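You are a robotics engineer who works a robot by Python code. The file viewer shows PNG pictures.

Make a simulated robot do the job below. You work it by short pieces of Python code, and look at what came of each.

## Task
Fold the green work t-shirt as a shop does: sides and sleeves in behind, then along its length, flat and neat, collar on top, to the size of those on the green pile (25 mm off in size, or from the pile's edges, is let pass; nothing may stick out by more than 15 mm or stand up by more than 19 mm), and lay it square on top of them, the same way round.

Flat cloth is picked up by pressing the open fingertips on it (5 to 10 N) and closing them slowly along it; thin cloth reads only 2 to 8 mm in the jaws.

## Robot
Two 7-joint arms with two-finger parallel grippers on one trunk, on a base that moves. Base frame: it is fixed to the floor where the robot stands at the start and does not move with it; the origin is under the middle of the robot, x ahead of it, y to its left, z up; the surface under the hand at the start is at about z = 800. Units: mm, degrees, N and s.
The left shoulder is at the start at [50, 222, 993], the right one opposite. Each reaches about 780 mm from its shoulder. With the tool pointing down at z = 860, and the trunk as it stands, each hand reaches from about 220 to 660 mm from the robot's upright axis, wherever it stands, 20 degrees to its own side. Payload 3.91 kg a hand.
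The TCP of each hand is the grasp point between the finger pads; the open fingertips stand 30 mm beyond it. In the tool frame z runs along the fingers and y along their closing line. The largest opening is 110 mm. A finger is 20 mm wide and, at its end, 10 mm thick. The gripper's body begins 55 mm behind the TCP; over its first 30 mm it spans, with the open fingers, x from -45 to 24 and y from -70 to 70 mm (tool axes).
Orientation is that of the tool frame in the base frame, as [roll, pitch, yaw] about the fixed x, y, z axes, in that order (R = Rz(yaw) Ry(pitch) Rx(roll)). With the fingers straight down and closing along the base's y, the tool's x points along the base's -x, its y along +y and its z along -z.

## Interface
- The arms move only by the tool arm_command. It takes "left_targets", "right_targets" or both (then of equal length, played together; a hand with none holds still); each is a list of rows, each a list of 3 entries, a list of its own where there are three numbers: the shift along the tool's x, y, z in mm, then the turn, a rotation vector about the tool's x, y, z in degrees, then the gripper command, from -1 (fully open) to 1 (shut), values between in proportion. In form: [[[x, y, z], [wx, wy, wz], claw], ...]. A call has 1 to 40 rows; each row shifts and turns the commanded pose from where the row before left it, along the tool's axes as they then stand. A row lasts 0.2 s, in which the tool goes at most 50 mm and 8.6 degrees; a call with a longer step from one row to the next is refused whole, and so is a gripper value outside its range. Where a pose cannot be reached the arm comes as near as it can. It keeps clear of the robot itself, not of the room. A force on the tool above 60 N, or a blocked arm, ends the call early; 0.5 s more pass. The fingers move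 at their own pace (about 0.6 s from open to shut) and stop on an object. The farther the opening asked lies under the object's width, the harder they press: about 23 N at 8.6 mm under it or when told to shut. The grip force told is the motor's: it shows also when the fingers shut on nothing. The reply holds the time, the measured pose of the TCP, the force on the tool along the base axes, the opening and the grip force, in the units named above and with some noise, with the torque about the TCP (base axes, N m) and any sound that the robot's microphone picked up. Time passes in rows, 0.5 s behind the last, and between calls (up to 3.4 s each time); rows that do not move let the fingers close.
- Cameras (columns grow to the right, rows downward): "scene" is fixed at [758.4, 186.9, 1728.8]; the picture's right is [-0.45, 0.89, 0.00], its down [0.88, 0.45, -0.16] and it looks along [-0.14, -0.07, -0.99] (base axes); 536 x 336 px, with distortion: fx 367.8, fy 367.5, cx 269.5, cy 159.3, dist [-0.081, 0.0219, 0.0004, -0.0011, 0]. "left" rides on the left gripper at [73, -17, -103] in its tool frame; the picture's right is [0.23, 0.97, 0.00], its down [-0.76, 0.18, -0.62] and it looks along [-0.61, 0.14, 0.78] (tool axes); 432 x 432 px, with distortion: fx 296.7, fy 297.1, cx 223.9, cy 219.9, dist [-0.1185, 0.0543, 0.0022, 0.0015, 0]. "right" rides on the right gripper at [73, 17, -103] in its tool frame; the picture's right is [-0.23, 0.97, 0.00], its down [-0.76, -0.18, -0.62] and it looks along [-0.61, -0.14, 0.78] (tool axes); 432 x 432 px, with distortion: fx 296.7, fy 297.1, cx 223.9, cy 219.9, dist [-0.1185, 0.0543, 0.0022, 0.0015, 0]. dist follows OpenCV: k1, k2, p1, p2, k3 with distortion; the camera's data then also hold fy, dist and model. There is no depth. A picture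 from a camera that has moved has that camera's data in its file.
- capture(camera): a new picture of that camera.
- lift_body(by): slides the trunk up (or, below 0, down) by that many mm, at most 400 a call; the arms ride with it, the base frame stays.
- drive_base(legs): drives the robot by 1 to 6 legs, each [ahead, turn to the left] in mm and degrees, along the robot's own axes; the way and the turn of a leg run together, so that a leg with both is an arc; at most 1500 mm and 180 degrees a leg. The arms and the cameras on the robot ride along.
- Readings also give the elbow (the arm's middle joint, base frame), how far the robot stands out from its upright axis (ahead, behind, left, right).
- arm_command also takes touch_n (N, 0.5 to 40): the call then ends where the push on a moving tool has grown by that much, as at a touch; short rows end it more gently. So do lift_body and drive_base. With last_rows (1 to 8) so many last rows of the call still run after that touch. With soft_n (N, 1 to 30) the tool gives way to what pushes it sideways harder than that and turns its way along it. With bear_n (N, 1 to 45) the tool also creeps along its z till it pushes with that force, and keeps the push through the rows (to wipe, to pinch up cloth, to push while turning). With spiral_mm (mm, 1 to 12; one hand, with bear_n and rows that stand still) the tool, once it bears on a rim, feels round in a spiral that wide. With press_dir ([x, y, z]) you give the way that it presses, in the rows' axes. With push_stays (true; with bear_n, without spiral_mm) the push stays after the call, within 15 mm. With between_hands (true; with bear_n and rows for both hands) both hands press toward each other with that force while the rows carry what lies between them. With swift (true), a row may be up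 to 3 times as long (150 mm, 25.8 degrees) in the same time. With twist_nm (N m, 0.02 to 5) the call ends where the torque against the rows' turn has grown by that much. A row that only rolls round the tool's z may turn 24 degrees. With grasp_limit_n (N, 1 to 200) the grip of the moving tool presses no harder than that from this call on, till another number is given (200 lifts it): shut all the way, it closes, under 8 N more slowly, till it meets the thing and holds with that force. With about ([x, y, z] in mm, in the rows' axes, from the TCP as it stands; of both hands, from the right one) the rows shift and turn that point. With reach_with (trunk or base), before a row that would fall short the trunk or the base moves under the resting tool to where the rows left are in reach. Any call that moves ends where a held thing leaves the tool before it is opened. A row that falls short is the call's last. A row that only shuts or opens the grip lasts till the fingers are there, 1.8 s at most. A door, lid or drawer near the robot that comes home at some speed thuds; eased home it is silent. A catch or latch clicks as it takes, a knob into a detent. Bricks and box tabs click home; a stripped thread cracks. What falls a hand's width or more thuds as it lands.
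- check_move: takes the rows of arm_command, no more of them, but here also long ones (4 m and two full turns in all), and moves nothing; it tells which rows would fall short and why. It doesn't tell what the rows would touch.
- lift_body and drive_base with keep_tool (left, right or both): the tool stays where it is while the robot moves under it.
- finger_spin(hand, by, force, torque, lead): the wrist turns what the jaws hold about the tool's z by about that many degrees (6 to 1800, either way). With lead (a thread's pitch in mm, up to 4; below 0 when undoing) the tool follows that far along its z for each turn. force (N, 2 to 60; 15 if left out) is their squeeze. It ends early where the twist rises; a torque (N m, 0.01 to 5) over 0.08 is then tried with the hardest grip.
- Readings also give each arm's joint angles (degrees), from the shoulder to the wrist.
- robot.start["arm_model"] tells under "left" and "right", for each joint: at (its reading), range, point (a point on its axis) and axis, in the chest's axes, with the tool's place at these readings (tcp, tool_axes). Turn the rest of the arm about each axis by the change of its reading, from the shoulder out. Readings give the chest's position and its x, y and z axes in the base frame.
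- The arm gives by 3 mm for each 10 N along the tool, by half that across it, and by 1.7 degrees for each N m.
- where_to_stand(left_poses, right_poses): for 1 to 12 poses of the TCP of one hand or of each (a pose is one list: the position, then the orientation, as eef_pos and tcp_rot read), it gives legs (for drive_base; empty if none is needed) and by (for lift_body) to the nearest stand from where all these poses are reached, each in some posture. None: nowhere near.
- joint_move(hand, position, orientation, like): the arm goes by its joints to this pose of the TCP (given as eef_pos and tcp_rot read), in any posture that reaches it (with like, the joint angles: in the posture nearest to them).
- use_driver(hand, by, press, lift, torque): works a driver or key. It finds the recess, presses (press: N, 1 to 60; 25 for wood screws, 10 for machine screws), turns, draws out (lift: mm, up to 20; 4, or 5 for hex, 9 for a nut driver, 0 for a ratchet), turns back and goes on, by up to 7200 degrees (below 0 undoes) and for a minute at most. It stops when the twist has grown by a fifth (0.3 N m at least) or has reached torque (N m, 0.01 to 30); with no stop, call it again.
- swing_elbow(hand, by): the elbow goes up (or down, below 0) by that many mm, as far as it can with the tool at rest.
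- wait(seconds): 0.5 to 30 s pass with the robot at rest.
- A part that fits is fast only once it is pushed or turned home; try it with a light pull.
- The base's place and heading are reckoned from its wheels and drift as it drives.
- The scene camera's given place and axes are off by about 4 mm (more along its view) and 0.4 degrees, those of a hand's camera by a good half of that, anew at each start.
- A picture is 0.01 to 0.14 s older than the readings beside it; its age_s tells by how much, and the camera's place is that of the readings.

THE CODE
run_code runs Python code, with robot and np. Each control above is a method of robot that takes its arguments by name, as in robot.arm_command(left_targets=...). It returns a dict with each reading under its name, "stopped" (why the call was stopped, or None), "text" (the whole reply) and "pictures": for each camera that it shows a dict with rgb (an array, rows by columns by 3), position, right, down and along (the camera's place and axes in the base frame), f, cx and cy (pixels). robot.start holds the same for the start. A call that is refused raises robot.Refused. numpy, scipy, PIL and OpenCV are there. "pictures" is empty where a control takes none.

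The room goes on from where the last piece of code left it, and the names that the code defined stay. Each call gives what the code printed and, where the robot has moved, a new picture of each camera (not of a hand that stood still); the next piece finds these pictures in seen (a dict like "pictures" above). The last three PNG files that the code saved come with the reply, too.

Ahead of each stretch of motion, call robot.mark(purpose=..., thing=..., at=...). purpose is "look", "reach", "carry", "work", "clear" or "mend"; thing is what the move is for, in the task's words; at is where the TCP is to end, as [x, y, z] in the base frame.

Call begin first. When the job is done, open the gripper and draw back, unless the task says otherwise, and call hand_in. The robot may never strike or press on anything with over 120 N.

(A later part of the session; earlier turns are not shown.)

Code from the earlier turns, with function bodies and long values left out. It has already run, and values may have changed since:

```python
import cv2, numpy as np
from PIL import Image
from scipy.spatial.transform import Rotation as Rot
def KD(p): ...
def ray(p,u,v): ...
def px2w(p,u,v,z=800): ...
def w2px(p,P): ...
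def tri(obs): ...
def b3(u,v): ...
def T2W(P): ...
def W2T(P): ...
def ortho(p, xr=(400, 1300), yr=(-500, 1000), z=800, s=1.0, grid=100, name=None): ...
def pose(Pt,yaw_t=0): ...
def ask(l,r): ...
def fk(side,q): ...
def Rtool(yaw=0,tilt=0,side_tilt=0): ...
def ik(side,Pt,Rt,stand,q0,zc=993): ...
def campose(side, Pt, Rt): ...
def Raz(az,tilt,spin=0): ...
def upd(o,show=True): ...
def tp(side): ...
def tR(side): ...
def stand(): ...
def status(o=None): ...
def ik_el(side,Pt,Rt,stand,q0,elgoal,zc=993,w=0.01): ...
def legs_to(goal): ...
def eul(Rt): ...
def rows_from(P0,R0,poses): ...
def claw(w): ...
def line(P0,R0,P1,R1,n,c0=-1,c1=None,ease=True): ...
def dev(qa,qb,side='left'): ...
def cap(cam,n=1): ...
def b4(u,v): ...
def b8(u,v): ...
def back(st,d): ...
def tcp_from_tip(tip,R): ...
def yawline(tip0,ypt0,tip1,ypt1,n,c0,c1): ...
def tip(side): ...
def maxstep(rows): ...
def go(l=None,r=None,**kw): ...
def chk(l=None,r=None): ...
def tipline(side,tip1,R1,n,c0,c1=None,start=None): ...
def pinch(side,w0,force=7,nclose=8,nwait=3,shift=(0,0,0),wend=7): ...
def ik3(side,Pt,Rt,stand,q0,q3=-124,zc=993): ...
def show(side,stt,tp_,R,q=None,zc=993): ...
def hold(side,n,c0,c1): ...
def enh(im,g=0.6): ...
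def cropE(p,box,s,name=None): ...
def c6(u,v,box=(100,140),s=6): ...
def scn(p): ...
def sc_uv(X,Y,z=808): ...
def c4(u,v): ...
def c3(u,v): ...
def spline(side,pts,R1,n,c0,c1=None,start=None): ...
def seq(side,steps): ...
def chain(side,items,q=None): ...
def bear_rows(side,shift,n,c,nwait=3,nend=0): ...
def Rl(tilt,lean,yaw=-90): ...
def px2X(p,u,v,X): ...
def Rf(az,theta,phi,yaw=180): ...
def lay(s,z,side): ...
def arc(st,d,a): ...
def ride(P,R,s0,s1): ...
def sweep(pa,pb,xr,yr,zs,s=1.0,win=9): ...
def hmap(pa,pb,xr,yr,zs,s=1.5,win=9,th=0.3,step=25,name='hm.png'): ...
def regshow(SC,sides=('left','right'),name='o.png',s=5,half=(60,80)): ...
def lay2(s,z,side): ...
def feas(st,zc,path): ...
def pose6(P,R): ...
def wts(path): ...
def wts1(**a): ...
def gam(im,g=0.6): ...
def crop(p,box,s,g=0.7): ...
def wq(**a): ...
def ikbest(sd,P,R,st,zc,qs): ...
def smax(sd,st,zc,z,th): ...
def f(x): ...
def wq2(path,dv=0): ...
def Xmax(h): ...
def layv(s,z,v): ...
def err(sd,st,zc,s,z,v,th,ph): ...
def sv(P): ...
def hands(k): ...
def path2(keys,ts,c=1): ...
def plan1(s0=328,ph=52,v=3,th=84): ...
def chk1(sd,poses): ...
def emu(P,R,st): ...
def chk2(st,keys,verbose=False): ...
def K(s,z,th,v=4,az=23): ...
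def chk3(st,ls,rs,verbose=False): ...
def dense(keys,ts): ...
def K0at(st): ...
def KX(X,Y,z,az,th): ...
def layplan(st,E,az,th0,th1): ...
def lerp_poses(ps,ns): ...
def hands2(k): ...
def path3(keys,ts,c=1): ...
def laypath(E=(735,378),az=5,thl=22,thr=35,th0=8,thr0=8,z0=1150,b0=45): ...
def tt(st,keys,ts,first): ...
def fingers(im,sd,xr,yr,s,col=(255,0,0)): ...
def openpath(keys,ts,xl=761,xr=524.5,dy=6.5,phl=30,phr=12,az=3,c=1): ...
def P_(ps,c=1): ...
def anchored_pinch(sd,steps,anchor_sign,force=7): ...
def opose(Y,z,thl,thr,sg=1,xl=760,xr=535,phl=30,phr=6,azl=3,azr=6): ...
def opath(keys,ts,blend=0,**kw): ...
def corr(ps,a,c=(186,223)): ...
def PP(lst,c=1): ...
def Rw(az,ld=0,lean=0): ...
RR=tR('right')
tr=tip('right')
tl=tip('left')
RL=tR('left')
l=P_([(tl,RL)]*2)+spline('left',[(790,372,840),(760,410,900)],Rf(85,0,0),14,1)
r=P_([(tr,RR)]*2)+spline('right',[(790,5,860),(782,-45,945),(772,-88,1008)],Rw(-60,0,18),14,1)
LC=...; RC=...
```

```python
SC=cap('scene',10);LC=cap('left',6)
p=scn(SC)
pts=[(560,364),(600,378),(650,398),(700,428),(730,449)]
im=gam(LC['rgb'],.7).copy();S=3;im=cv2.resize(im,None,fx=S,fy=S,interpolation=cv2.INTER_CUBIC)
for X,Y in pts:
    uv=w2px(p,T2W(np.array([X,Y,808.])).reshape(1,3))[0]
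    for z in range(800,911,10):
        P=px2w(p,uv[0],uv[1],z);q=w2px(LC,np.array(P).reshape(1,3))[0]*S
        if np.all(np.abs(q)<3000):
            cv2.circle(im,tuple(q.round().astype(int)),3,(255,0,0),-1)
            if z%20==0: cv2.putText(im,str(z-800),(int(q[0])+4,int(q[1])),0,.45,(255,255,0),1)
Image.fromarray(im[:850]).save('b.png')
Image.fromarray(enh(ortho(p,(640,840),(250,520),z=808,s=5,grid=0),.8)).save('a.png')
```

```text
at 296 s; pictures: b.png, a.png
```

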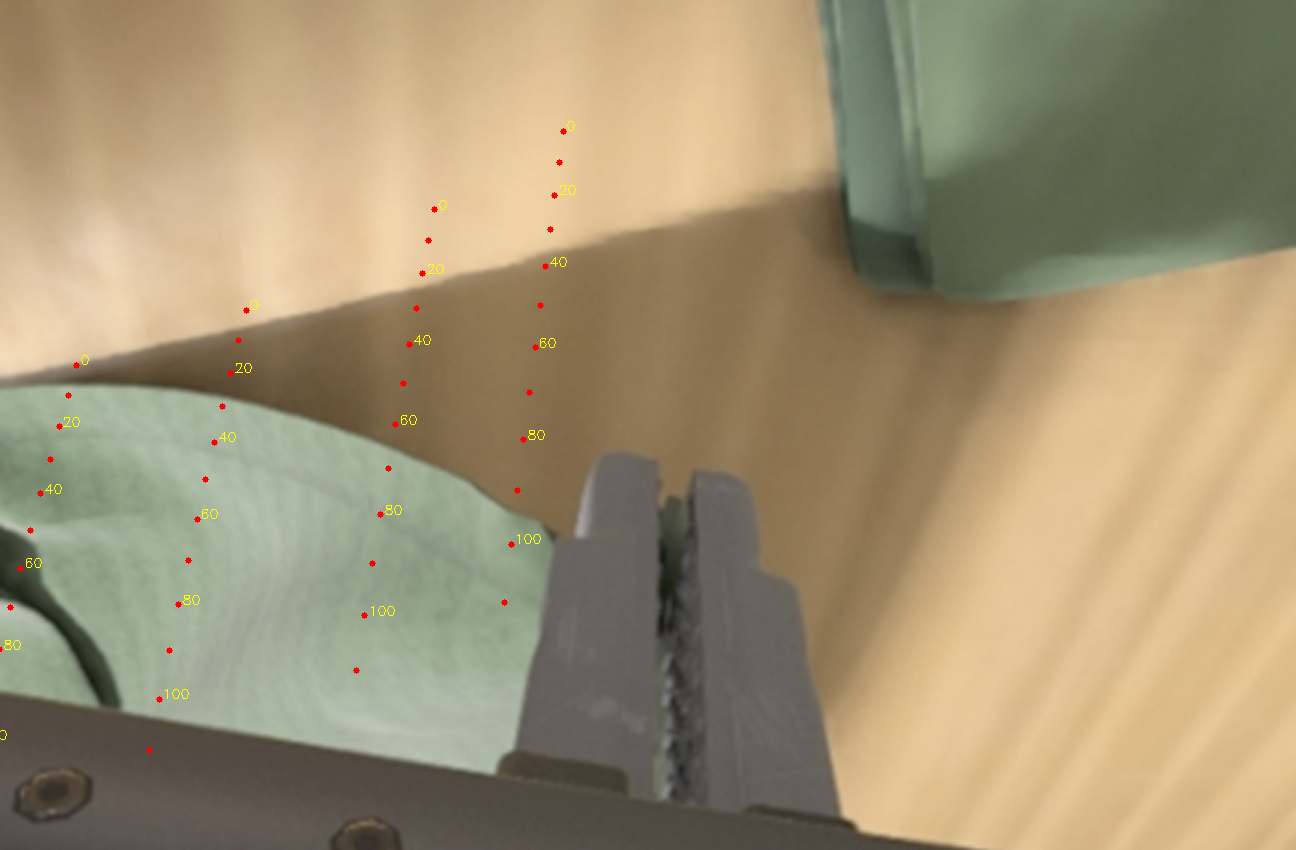

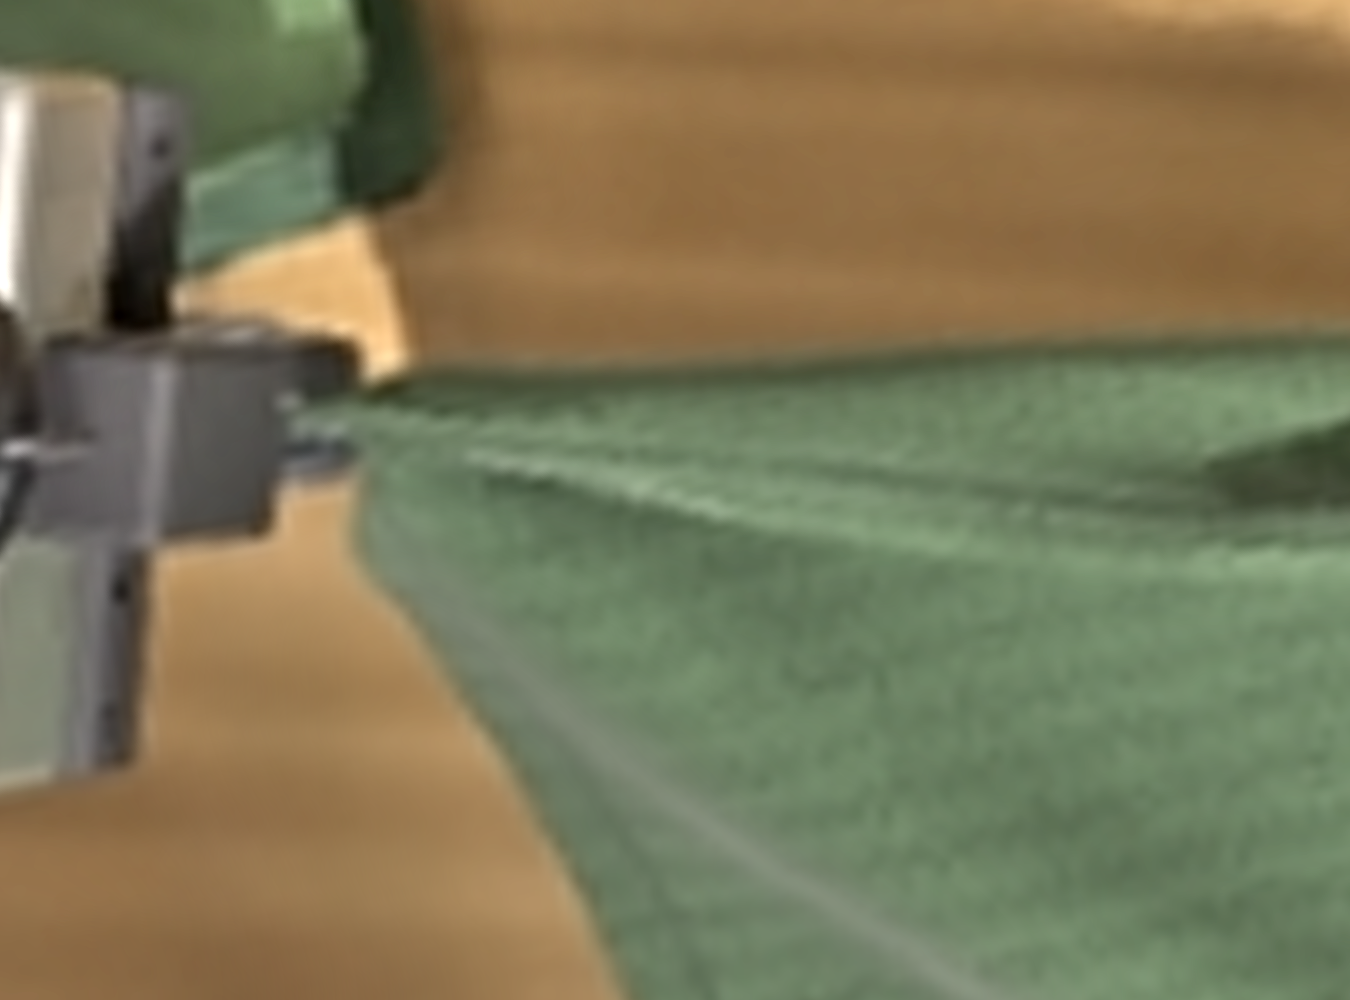

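```python
RC=cap('right',6)
Image.fromarray(enh(ortho(RC,(560,860),(-320,60),z=806,s=3.6,grid=50),.8)).save('a.png')
Image.fromarray(gam(RC['rgb'],.6)).crop((180,0,432,260)).resize((1134,1170),Image.LANCZOS).save('b.png')
print(W2T(RC['position']))
```

```text
[ 750.52978951 -161.19145466 1134.9       ]
at 296 s; pictures: a.png, b.png
```

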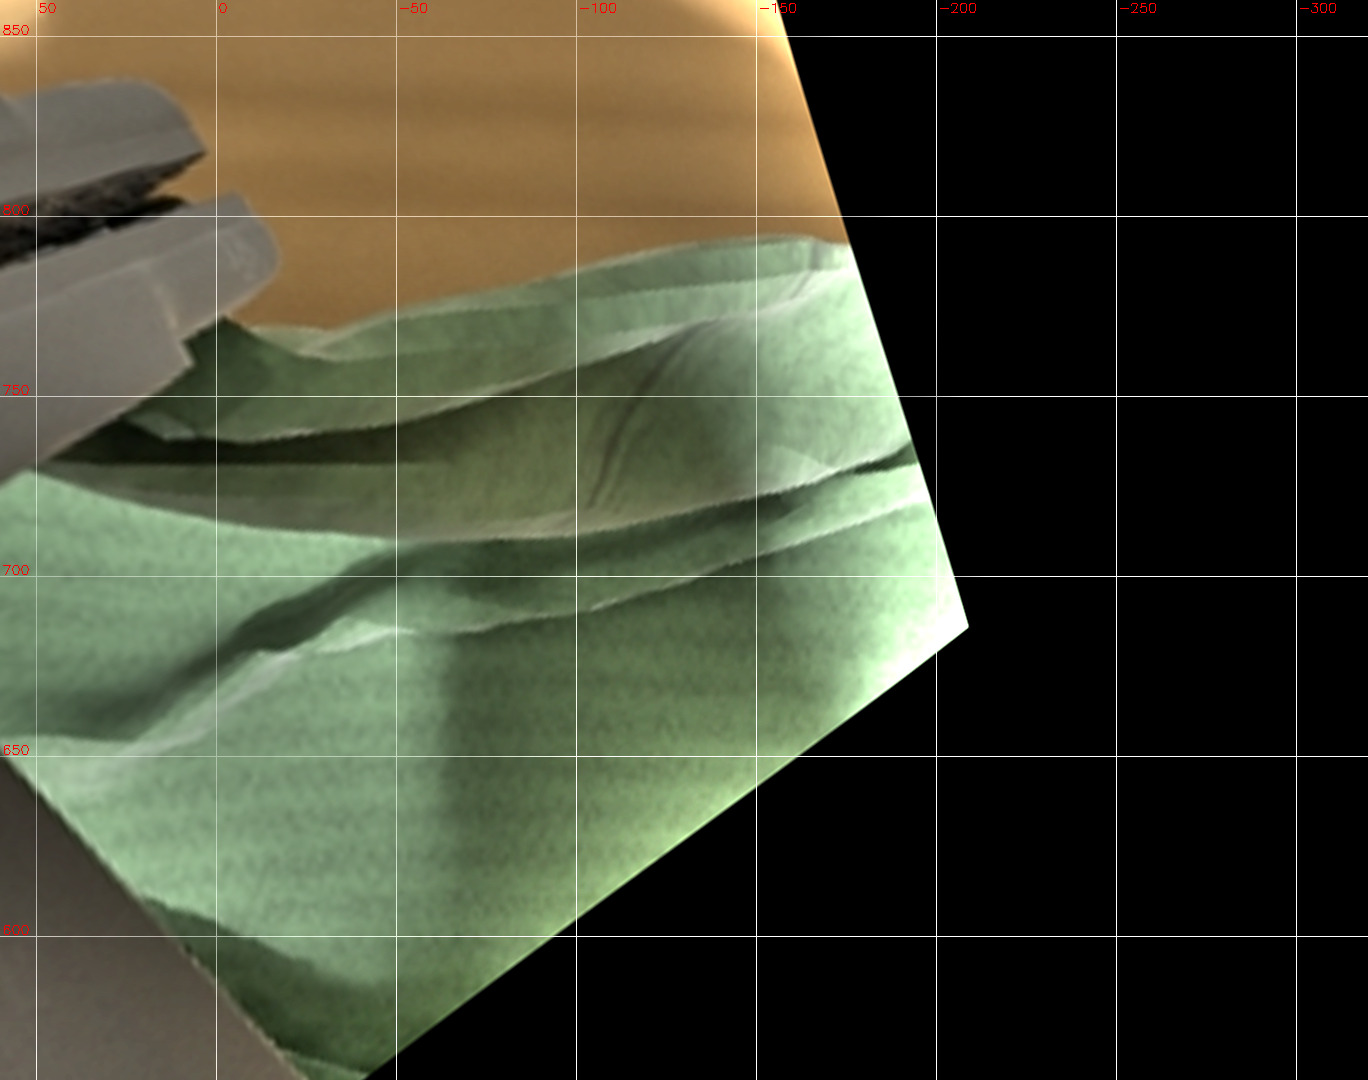

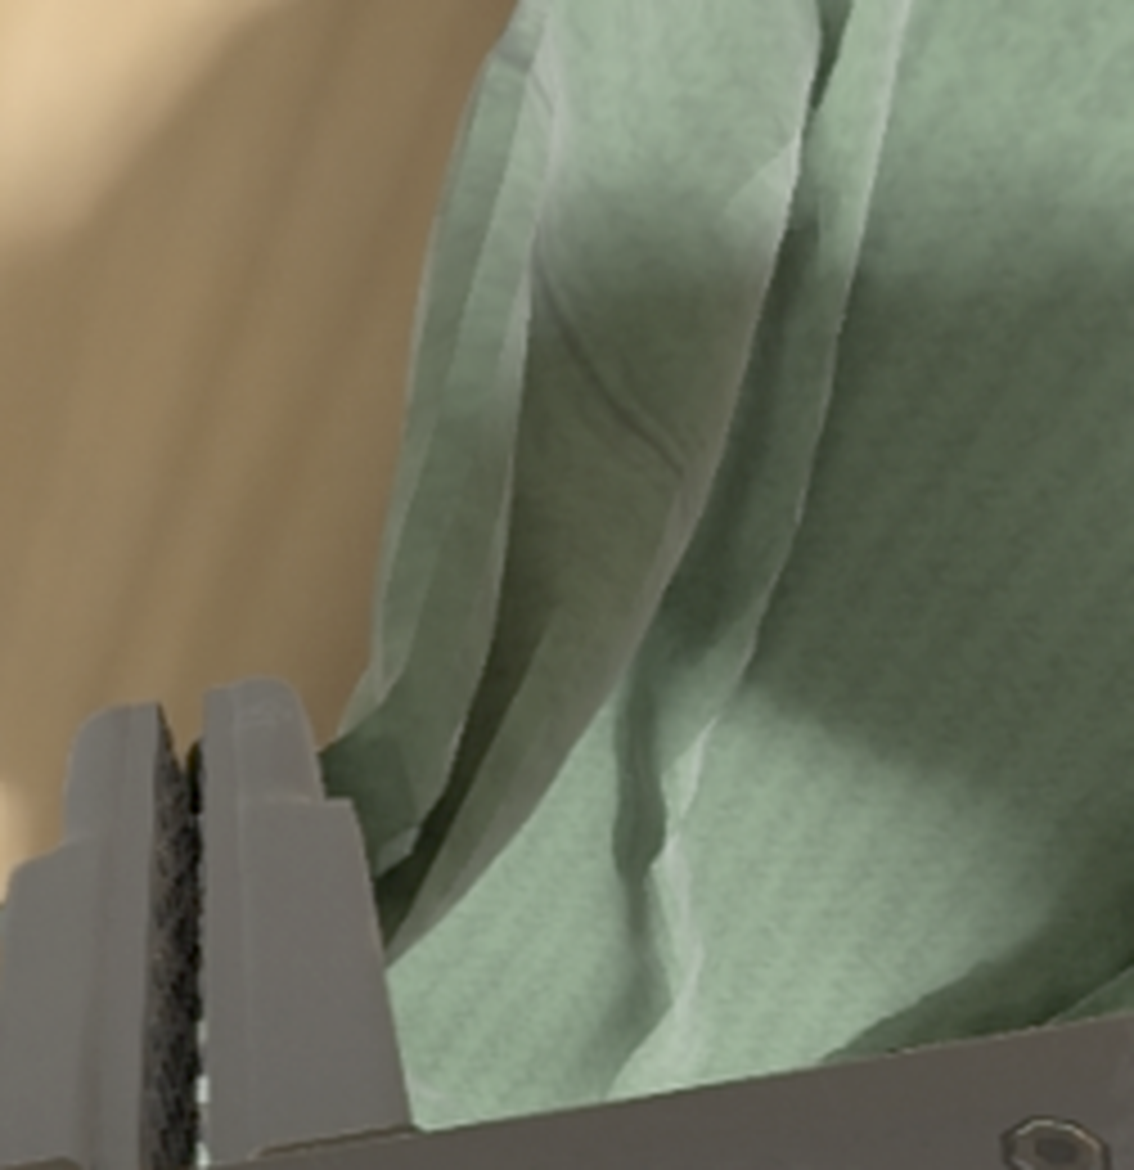

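```python
l=spline('left',[(797,427,888)],Rf(85,0,0),10,1)
r=spline('right',[(895,-82,998)],Rw(-75,-5,42),10,1)
if chk(l,r):
    robot.mark(purpose='work',thing='far side and sleeve of the green work t-shirt',at=T2W(r[-1][0]).tolist())
    go(l,r)
    SC=cap('scene',6);LC=cap('left',3);RC=cap('right',3)
    Image.fromarray(np.hstack([gam(LC['rgb'],.7),gam(RC['rgb'],.7)])).resize((1728,864),Image.LANCZOS).save('b.png')
    im=ortho(scn(SC),(440,960),(-300,500),z=808,s=2.0,grid=50)
    Image.fromarray(enh(im,0.8)).save('a.png')
```

```text
L (np.float64(4.9), np.float64(0.05))
R (np.float64(13.6), np.float64(3.34))
every row is in reach
stopped: None t 298.5
  left [796.  427.2 918.3] F [ 1.2  0.8 -2. ] w 4.3 gf 22.8 elb [ 541.  556. 1076.] q [ 90.  36. -82.  59.  85. -97. -64.]
  right [ 874.6  -80.3 1020.1] F [-2.5  0.6  1.3] w 3.5 gf 23.4 elb [ 468. -133. 1131.] q [102.  21. -98.  46. -97.  56.  96.]
  stand [189.1 221.8  -8.1] chest [117.3, 264.9, 1074.8]
at 299 s; pictures: scene, right, left, b.png, a.png
```

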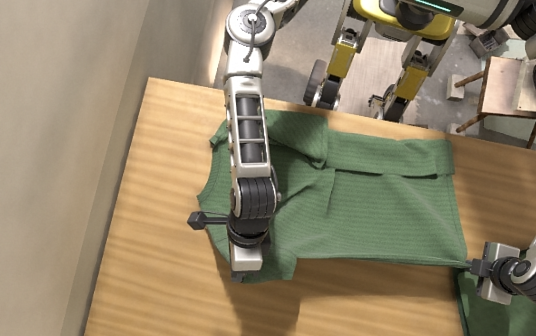

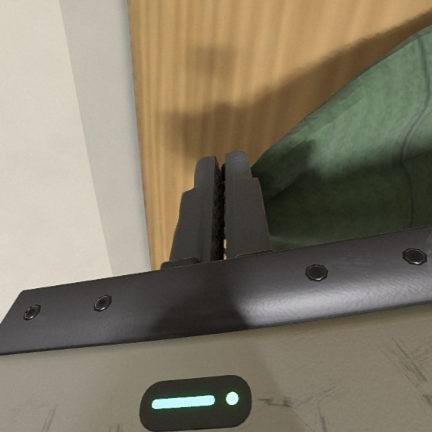

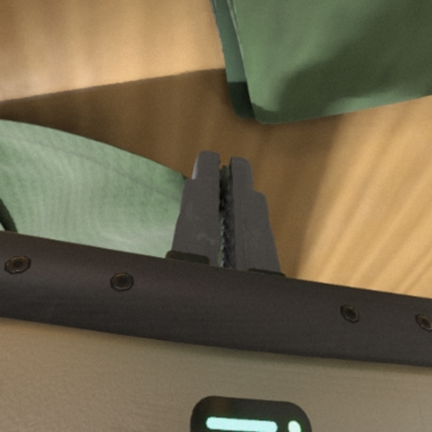

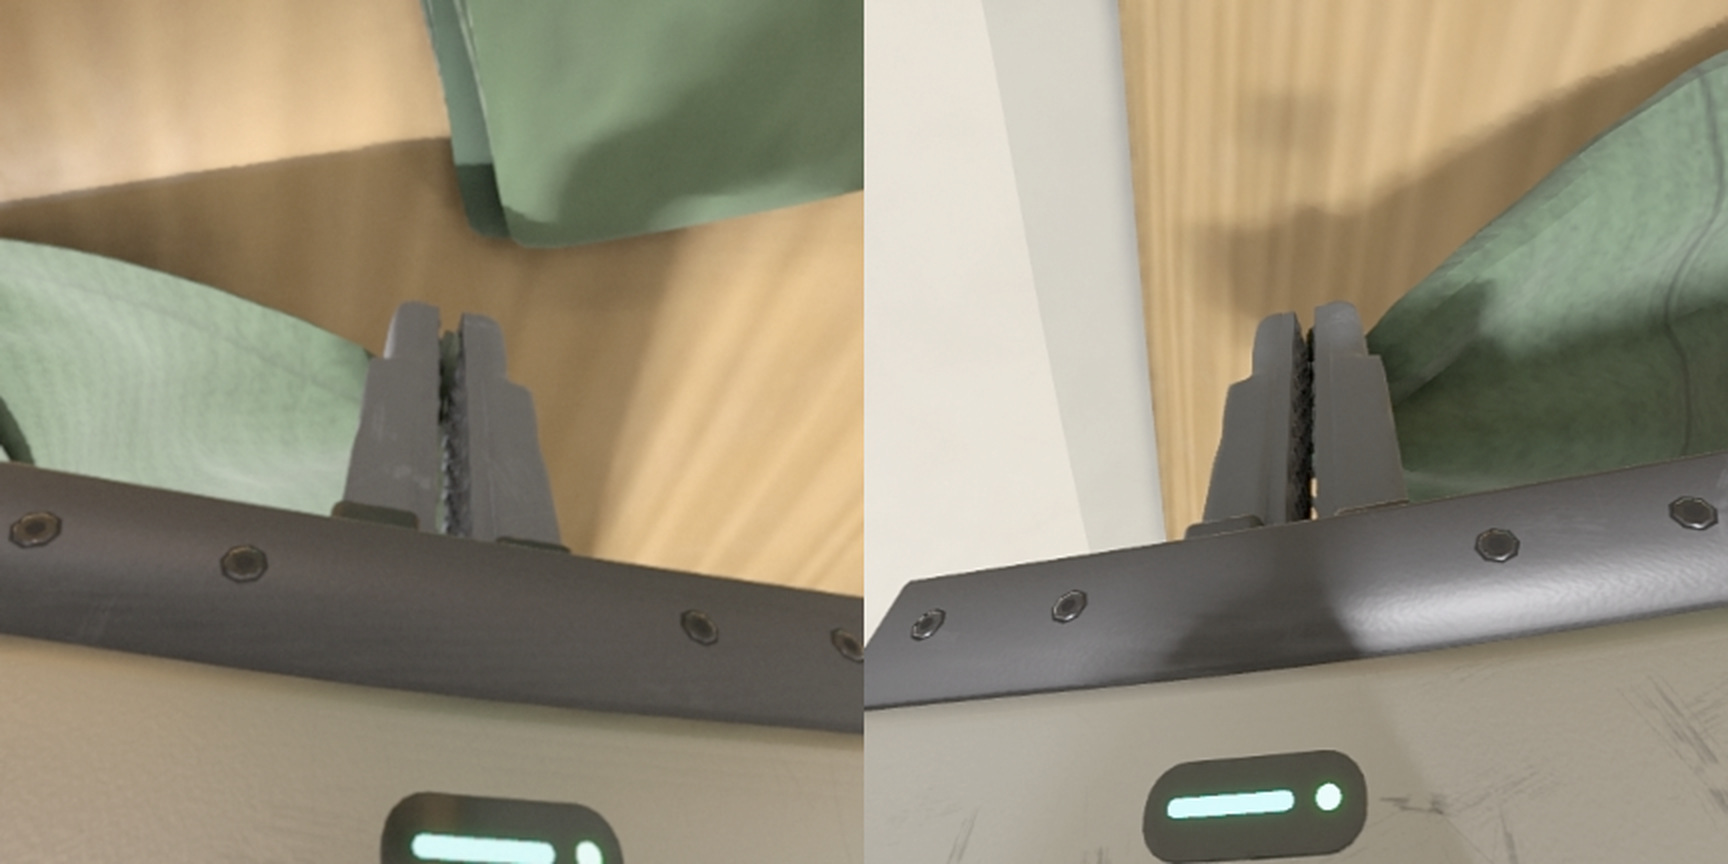

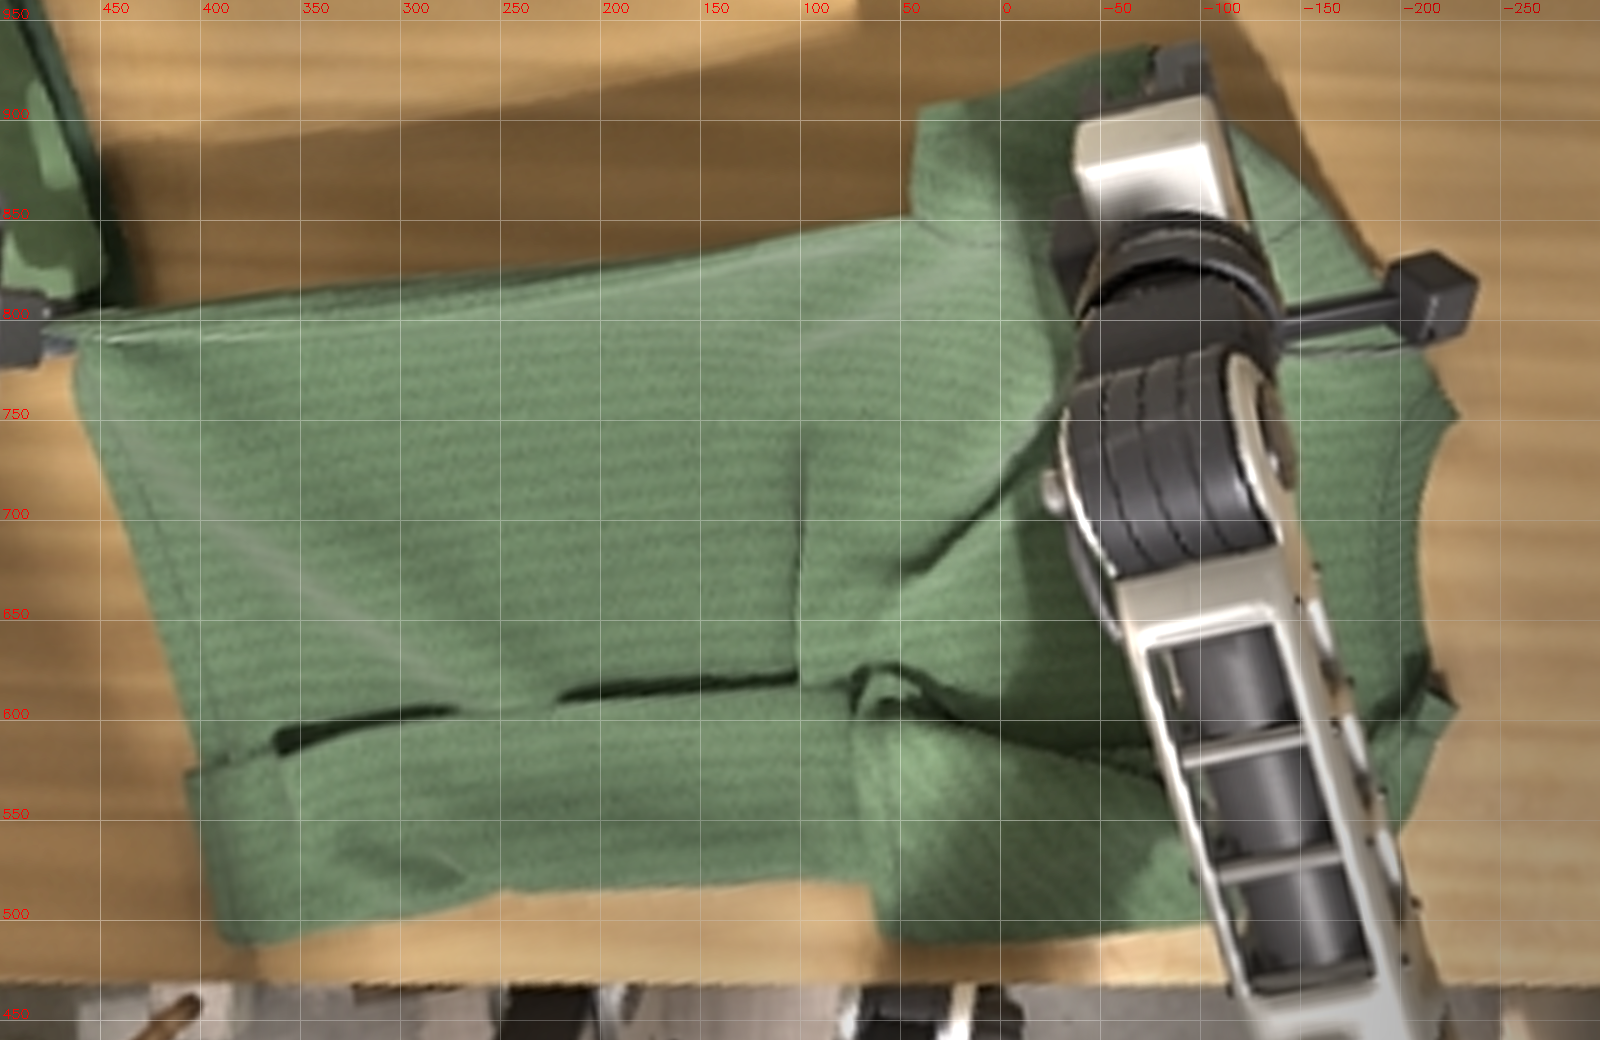

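```python
p0=robot.start['pictures']['scene']
Image.fromarray(enh(ortho(p0,(400,1080),(-450,500),z=803,s=1.7,grid=50),.8)).save('a.png')
SC=cap('scene',16)
Image.fromarray(enh(ortho(scn(SC),(470,870),(-60,470),z=806,s=3,grid=0),.9)).save('b.png')
```

```text
at 299 s; pictures: a.png, b.png
```

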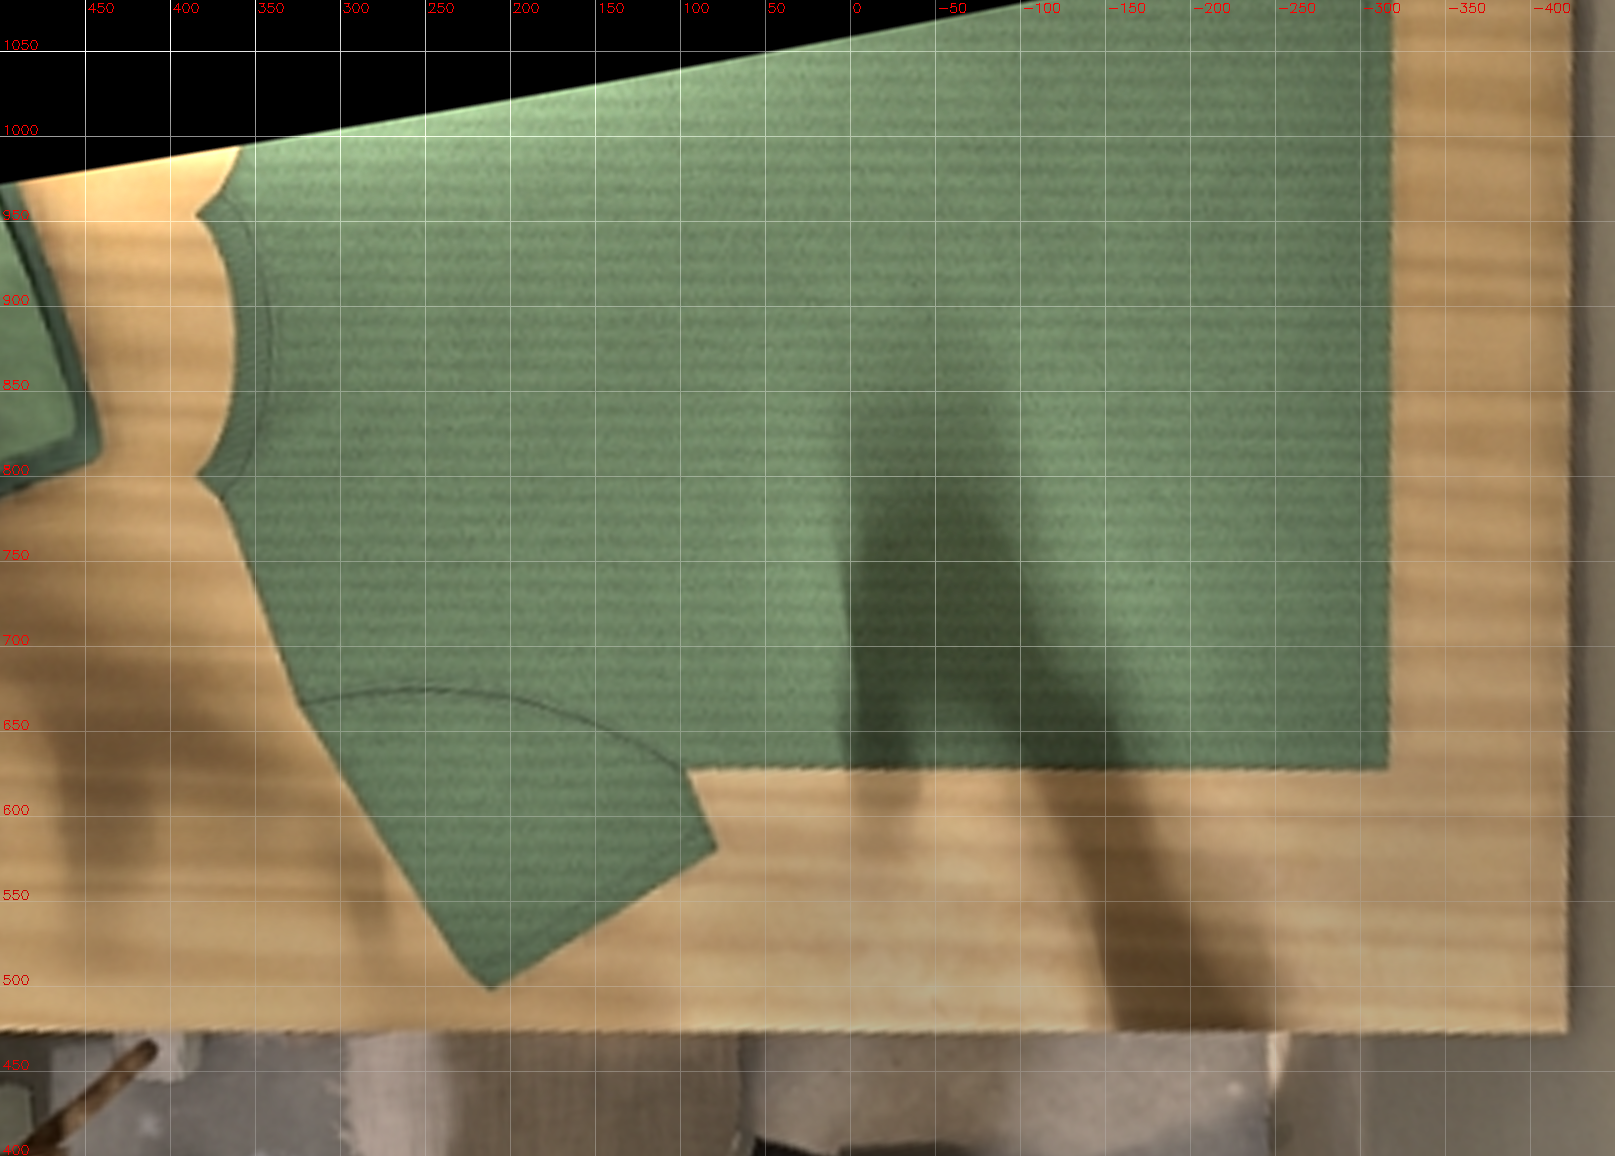

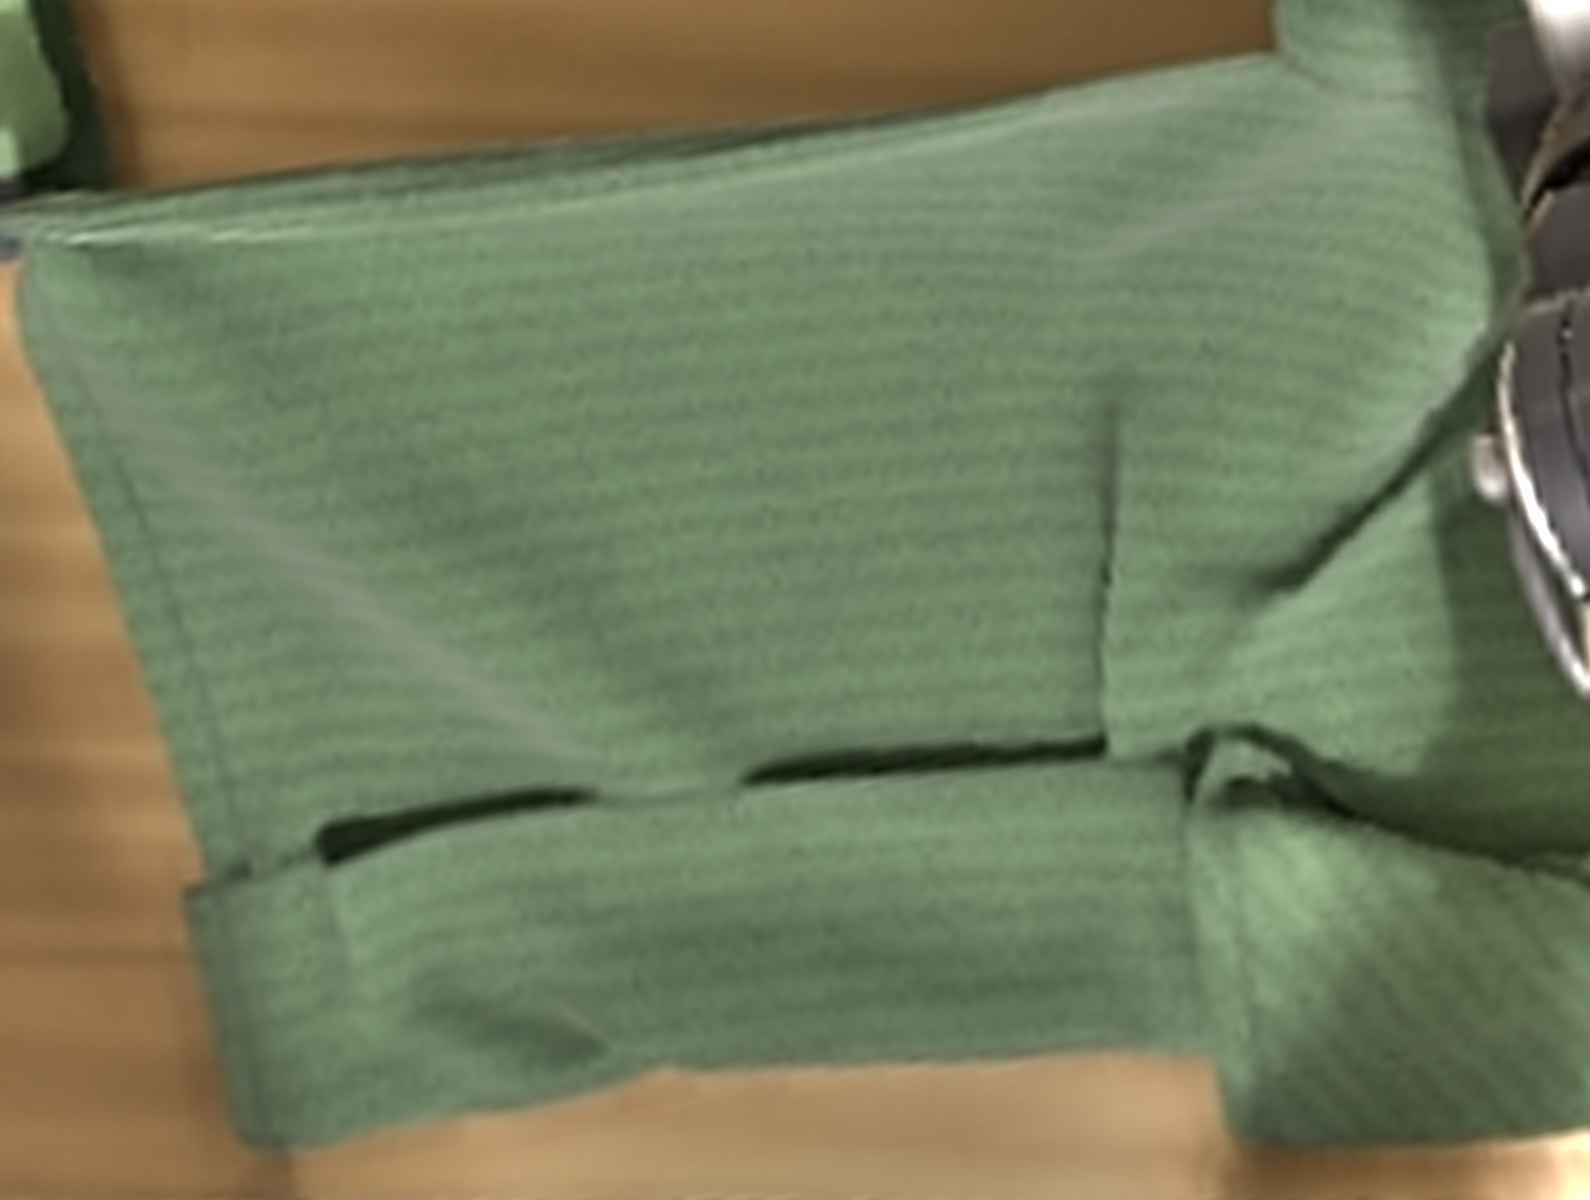

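```python
l=spline('left',[(760,427,888),(720,426,872),(684,424,852)],Rf(92,0,0),22,1)
r=spline('right',[(850,-72,1005),(800,-64,1003),(760,-66,972),(690,-71,903),(626,-75,841)],Rw(-122,0,4),22,1)
if chk(l,r):
    robot.mark(purpose='work',thing='far side and sleeve of the green work t-shirt',at=T2W(r[-1][0]).tolist())
    go(l,r)
    SC=cap('scene',8);LC=cap('left',3);RC=cap('right',3)
    Image.fromarray(np.hstack([gam(LC['rgb'],.7),gam(RC['rgb'],.7)])).resize((1728,864),Image.LANCZOS).save('b.png')
    im=ortho(scn(SC),(440,900),(-300,500),z=808,s=2.0,grid=50)
    Image.fromarray(enh(im,0.8)).save('a.png')
```

```text
L (np.float64(6.6), np.float64(0.38))
R (np.float64(17.8), np.float64(3.28))
every row is in reach
stopped: None t 303.8
  left [684.7 423.4 882.2] F [ 2.1  1.  -0.5] w 4.3 gf 22.7 elb [ 488.  635. 1054.] q [ 83.  54. -81.  97.  87. -93. -37.]
  right [624.4 -73.6 871.7] F [0.2 2.3 0. ] w 3.1 gf 22.5 elb [ 381. -243. 1106.] q [ 100.   48. -106.   98.  -86.   78.  163.]
  stand [189.1 221.8  -8.1] chest [117.3, 264.8, 1073.2]
at 304 s; pictures: scene, right, left, b.png, a.png
```

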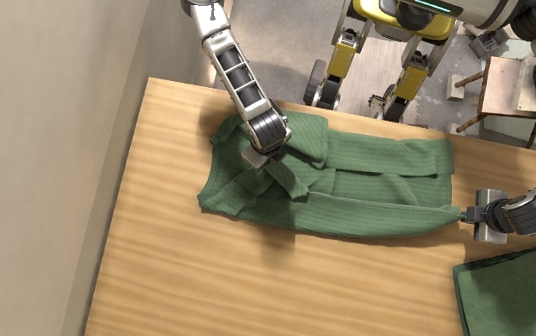

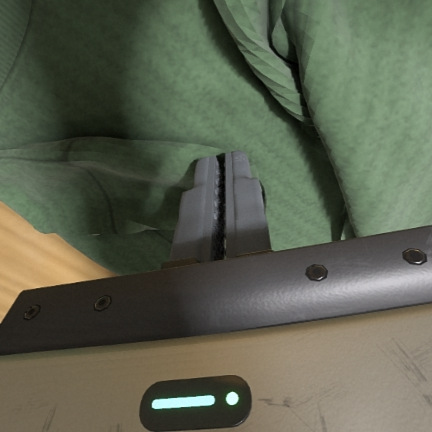

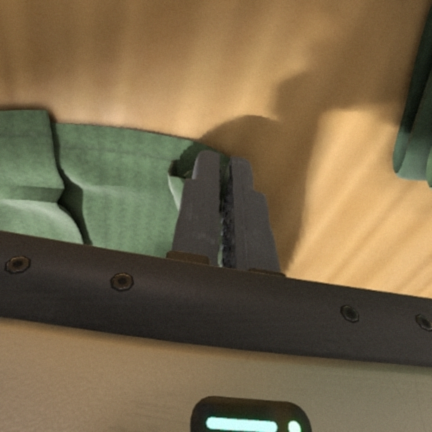

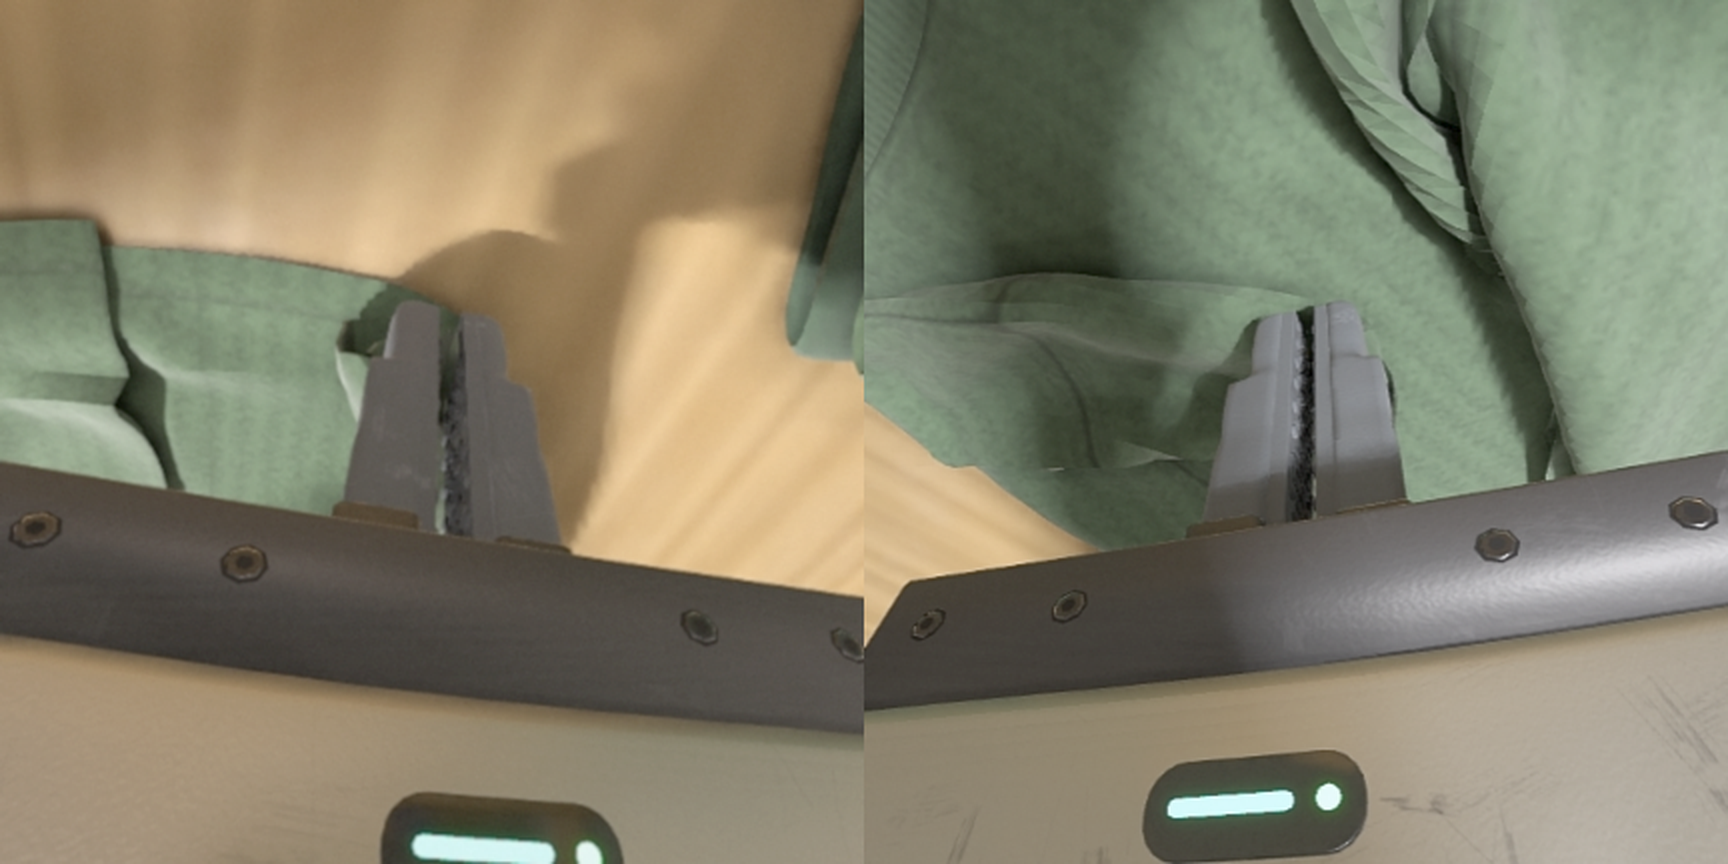

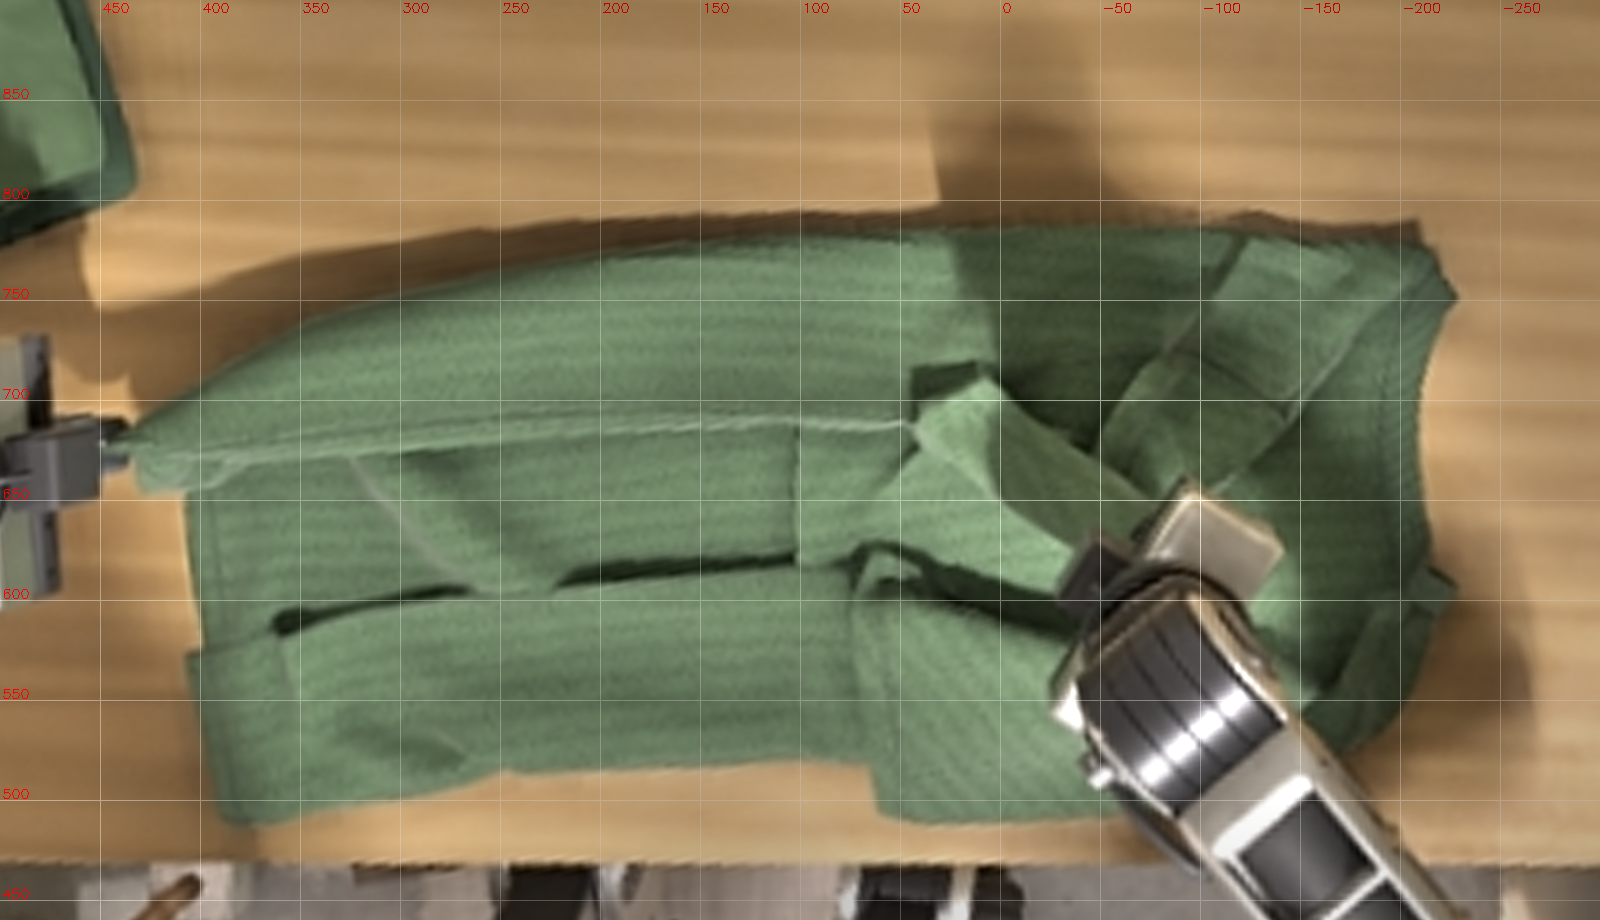

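```python
SC=cap('scene',16);RC=cap('right',6)
a=enh(ortho(scn(SC),(480,830),(-260,100),z=810,s=3,grid=50),.6)
b=enh(ortho(RC,(480,830),(-260,100),z=810,s=3,grid=50),.7)
Image.fromarray(a).save('a.png');Image.fromarray(b).save('b.png')
Image.fromarray(enh(RC['rgb'][:290],.7)).resize((1512,1015),Image.LANCZOS).save('c.png');print(W2T(RC['position']))
```

```text
[ 563.58485935 -126.14387147  971.5       ]
at 304 s; pictures: a.png, b.png, c.png
```

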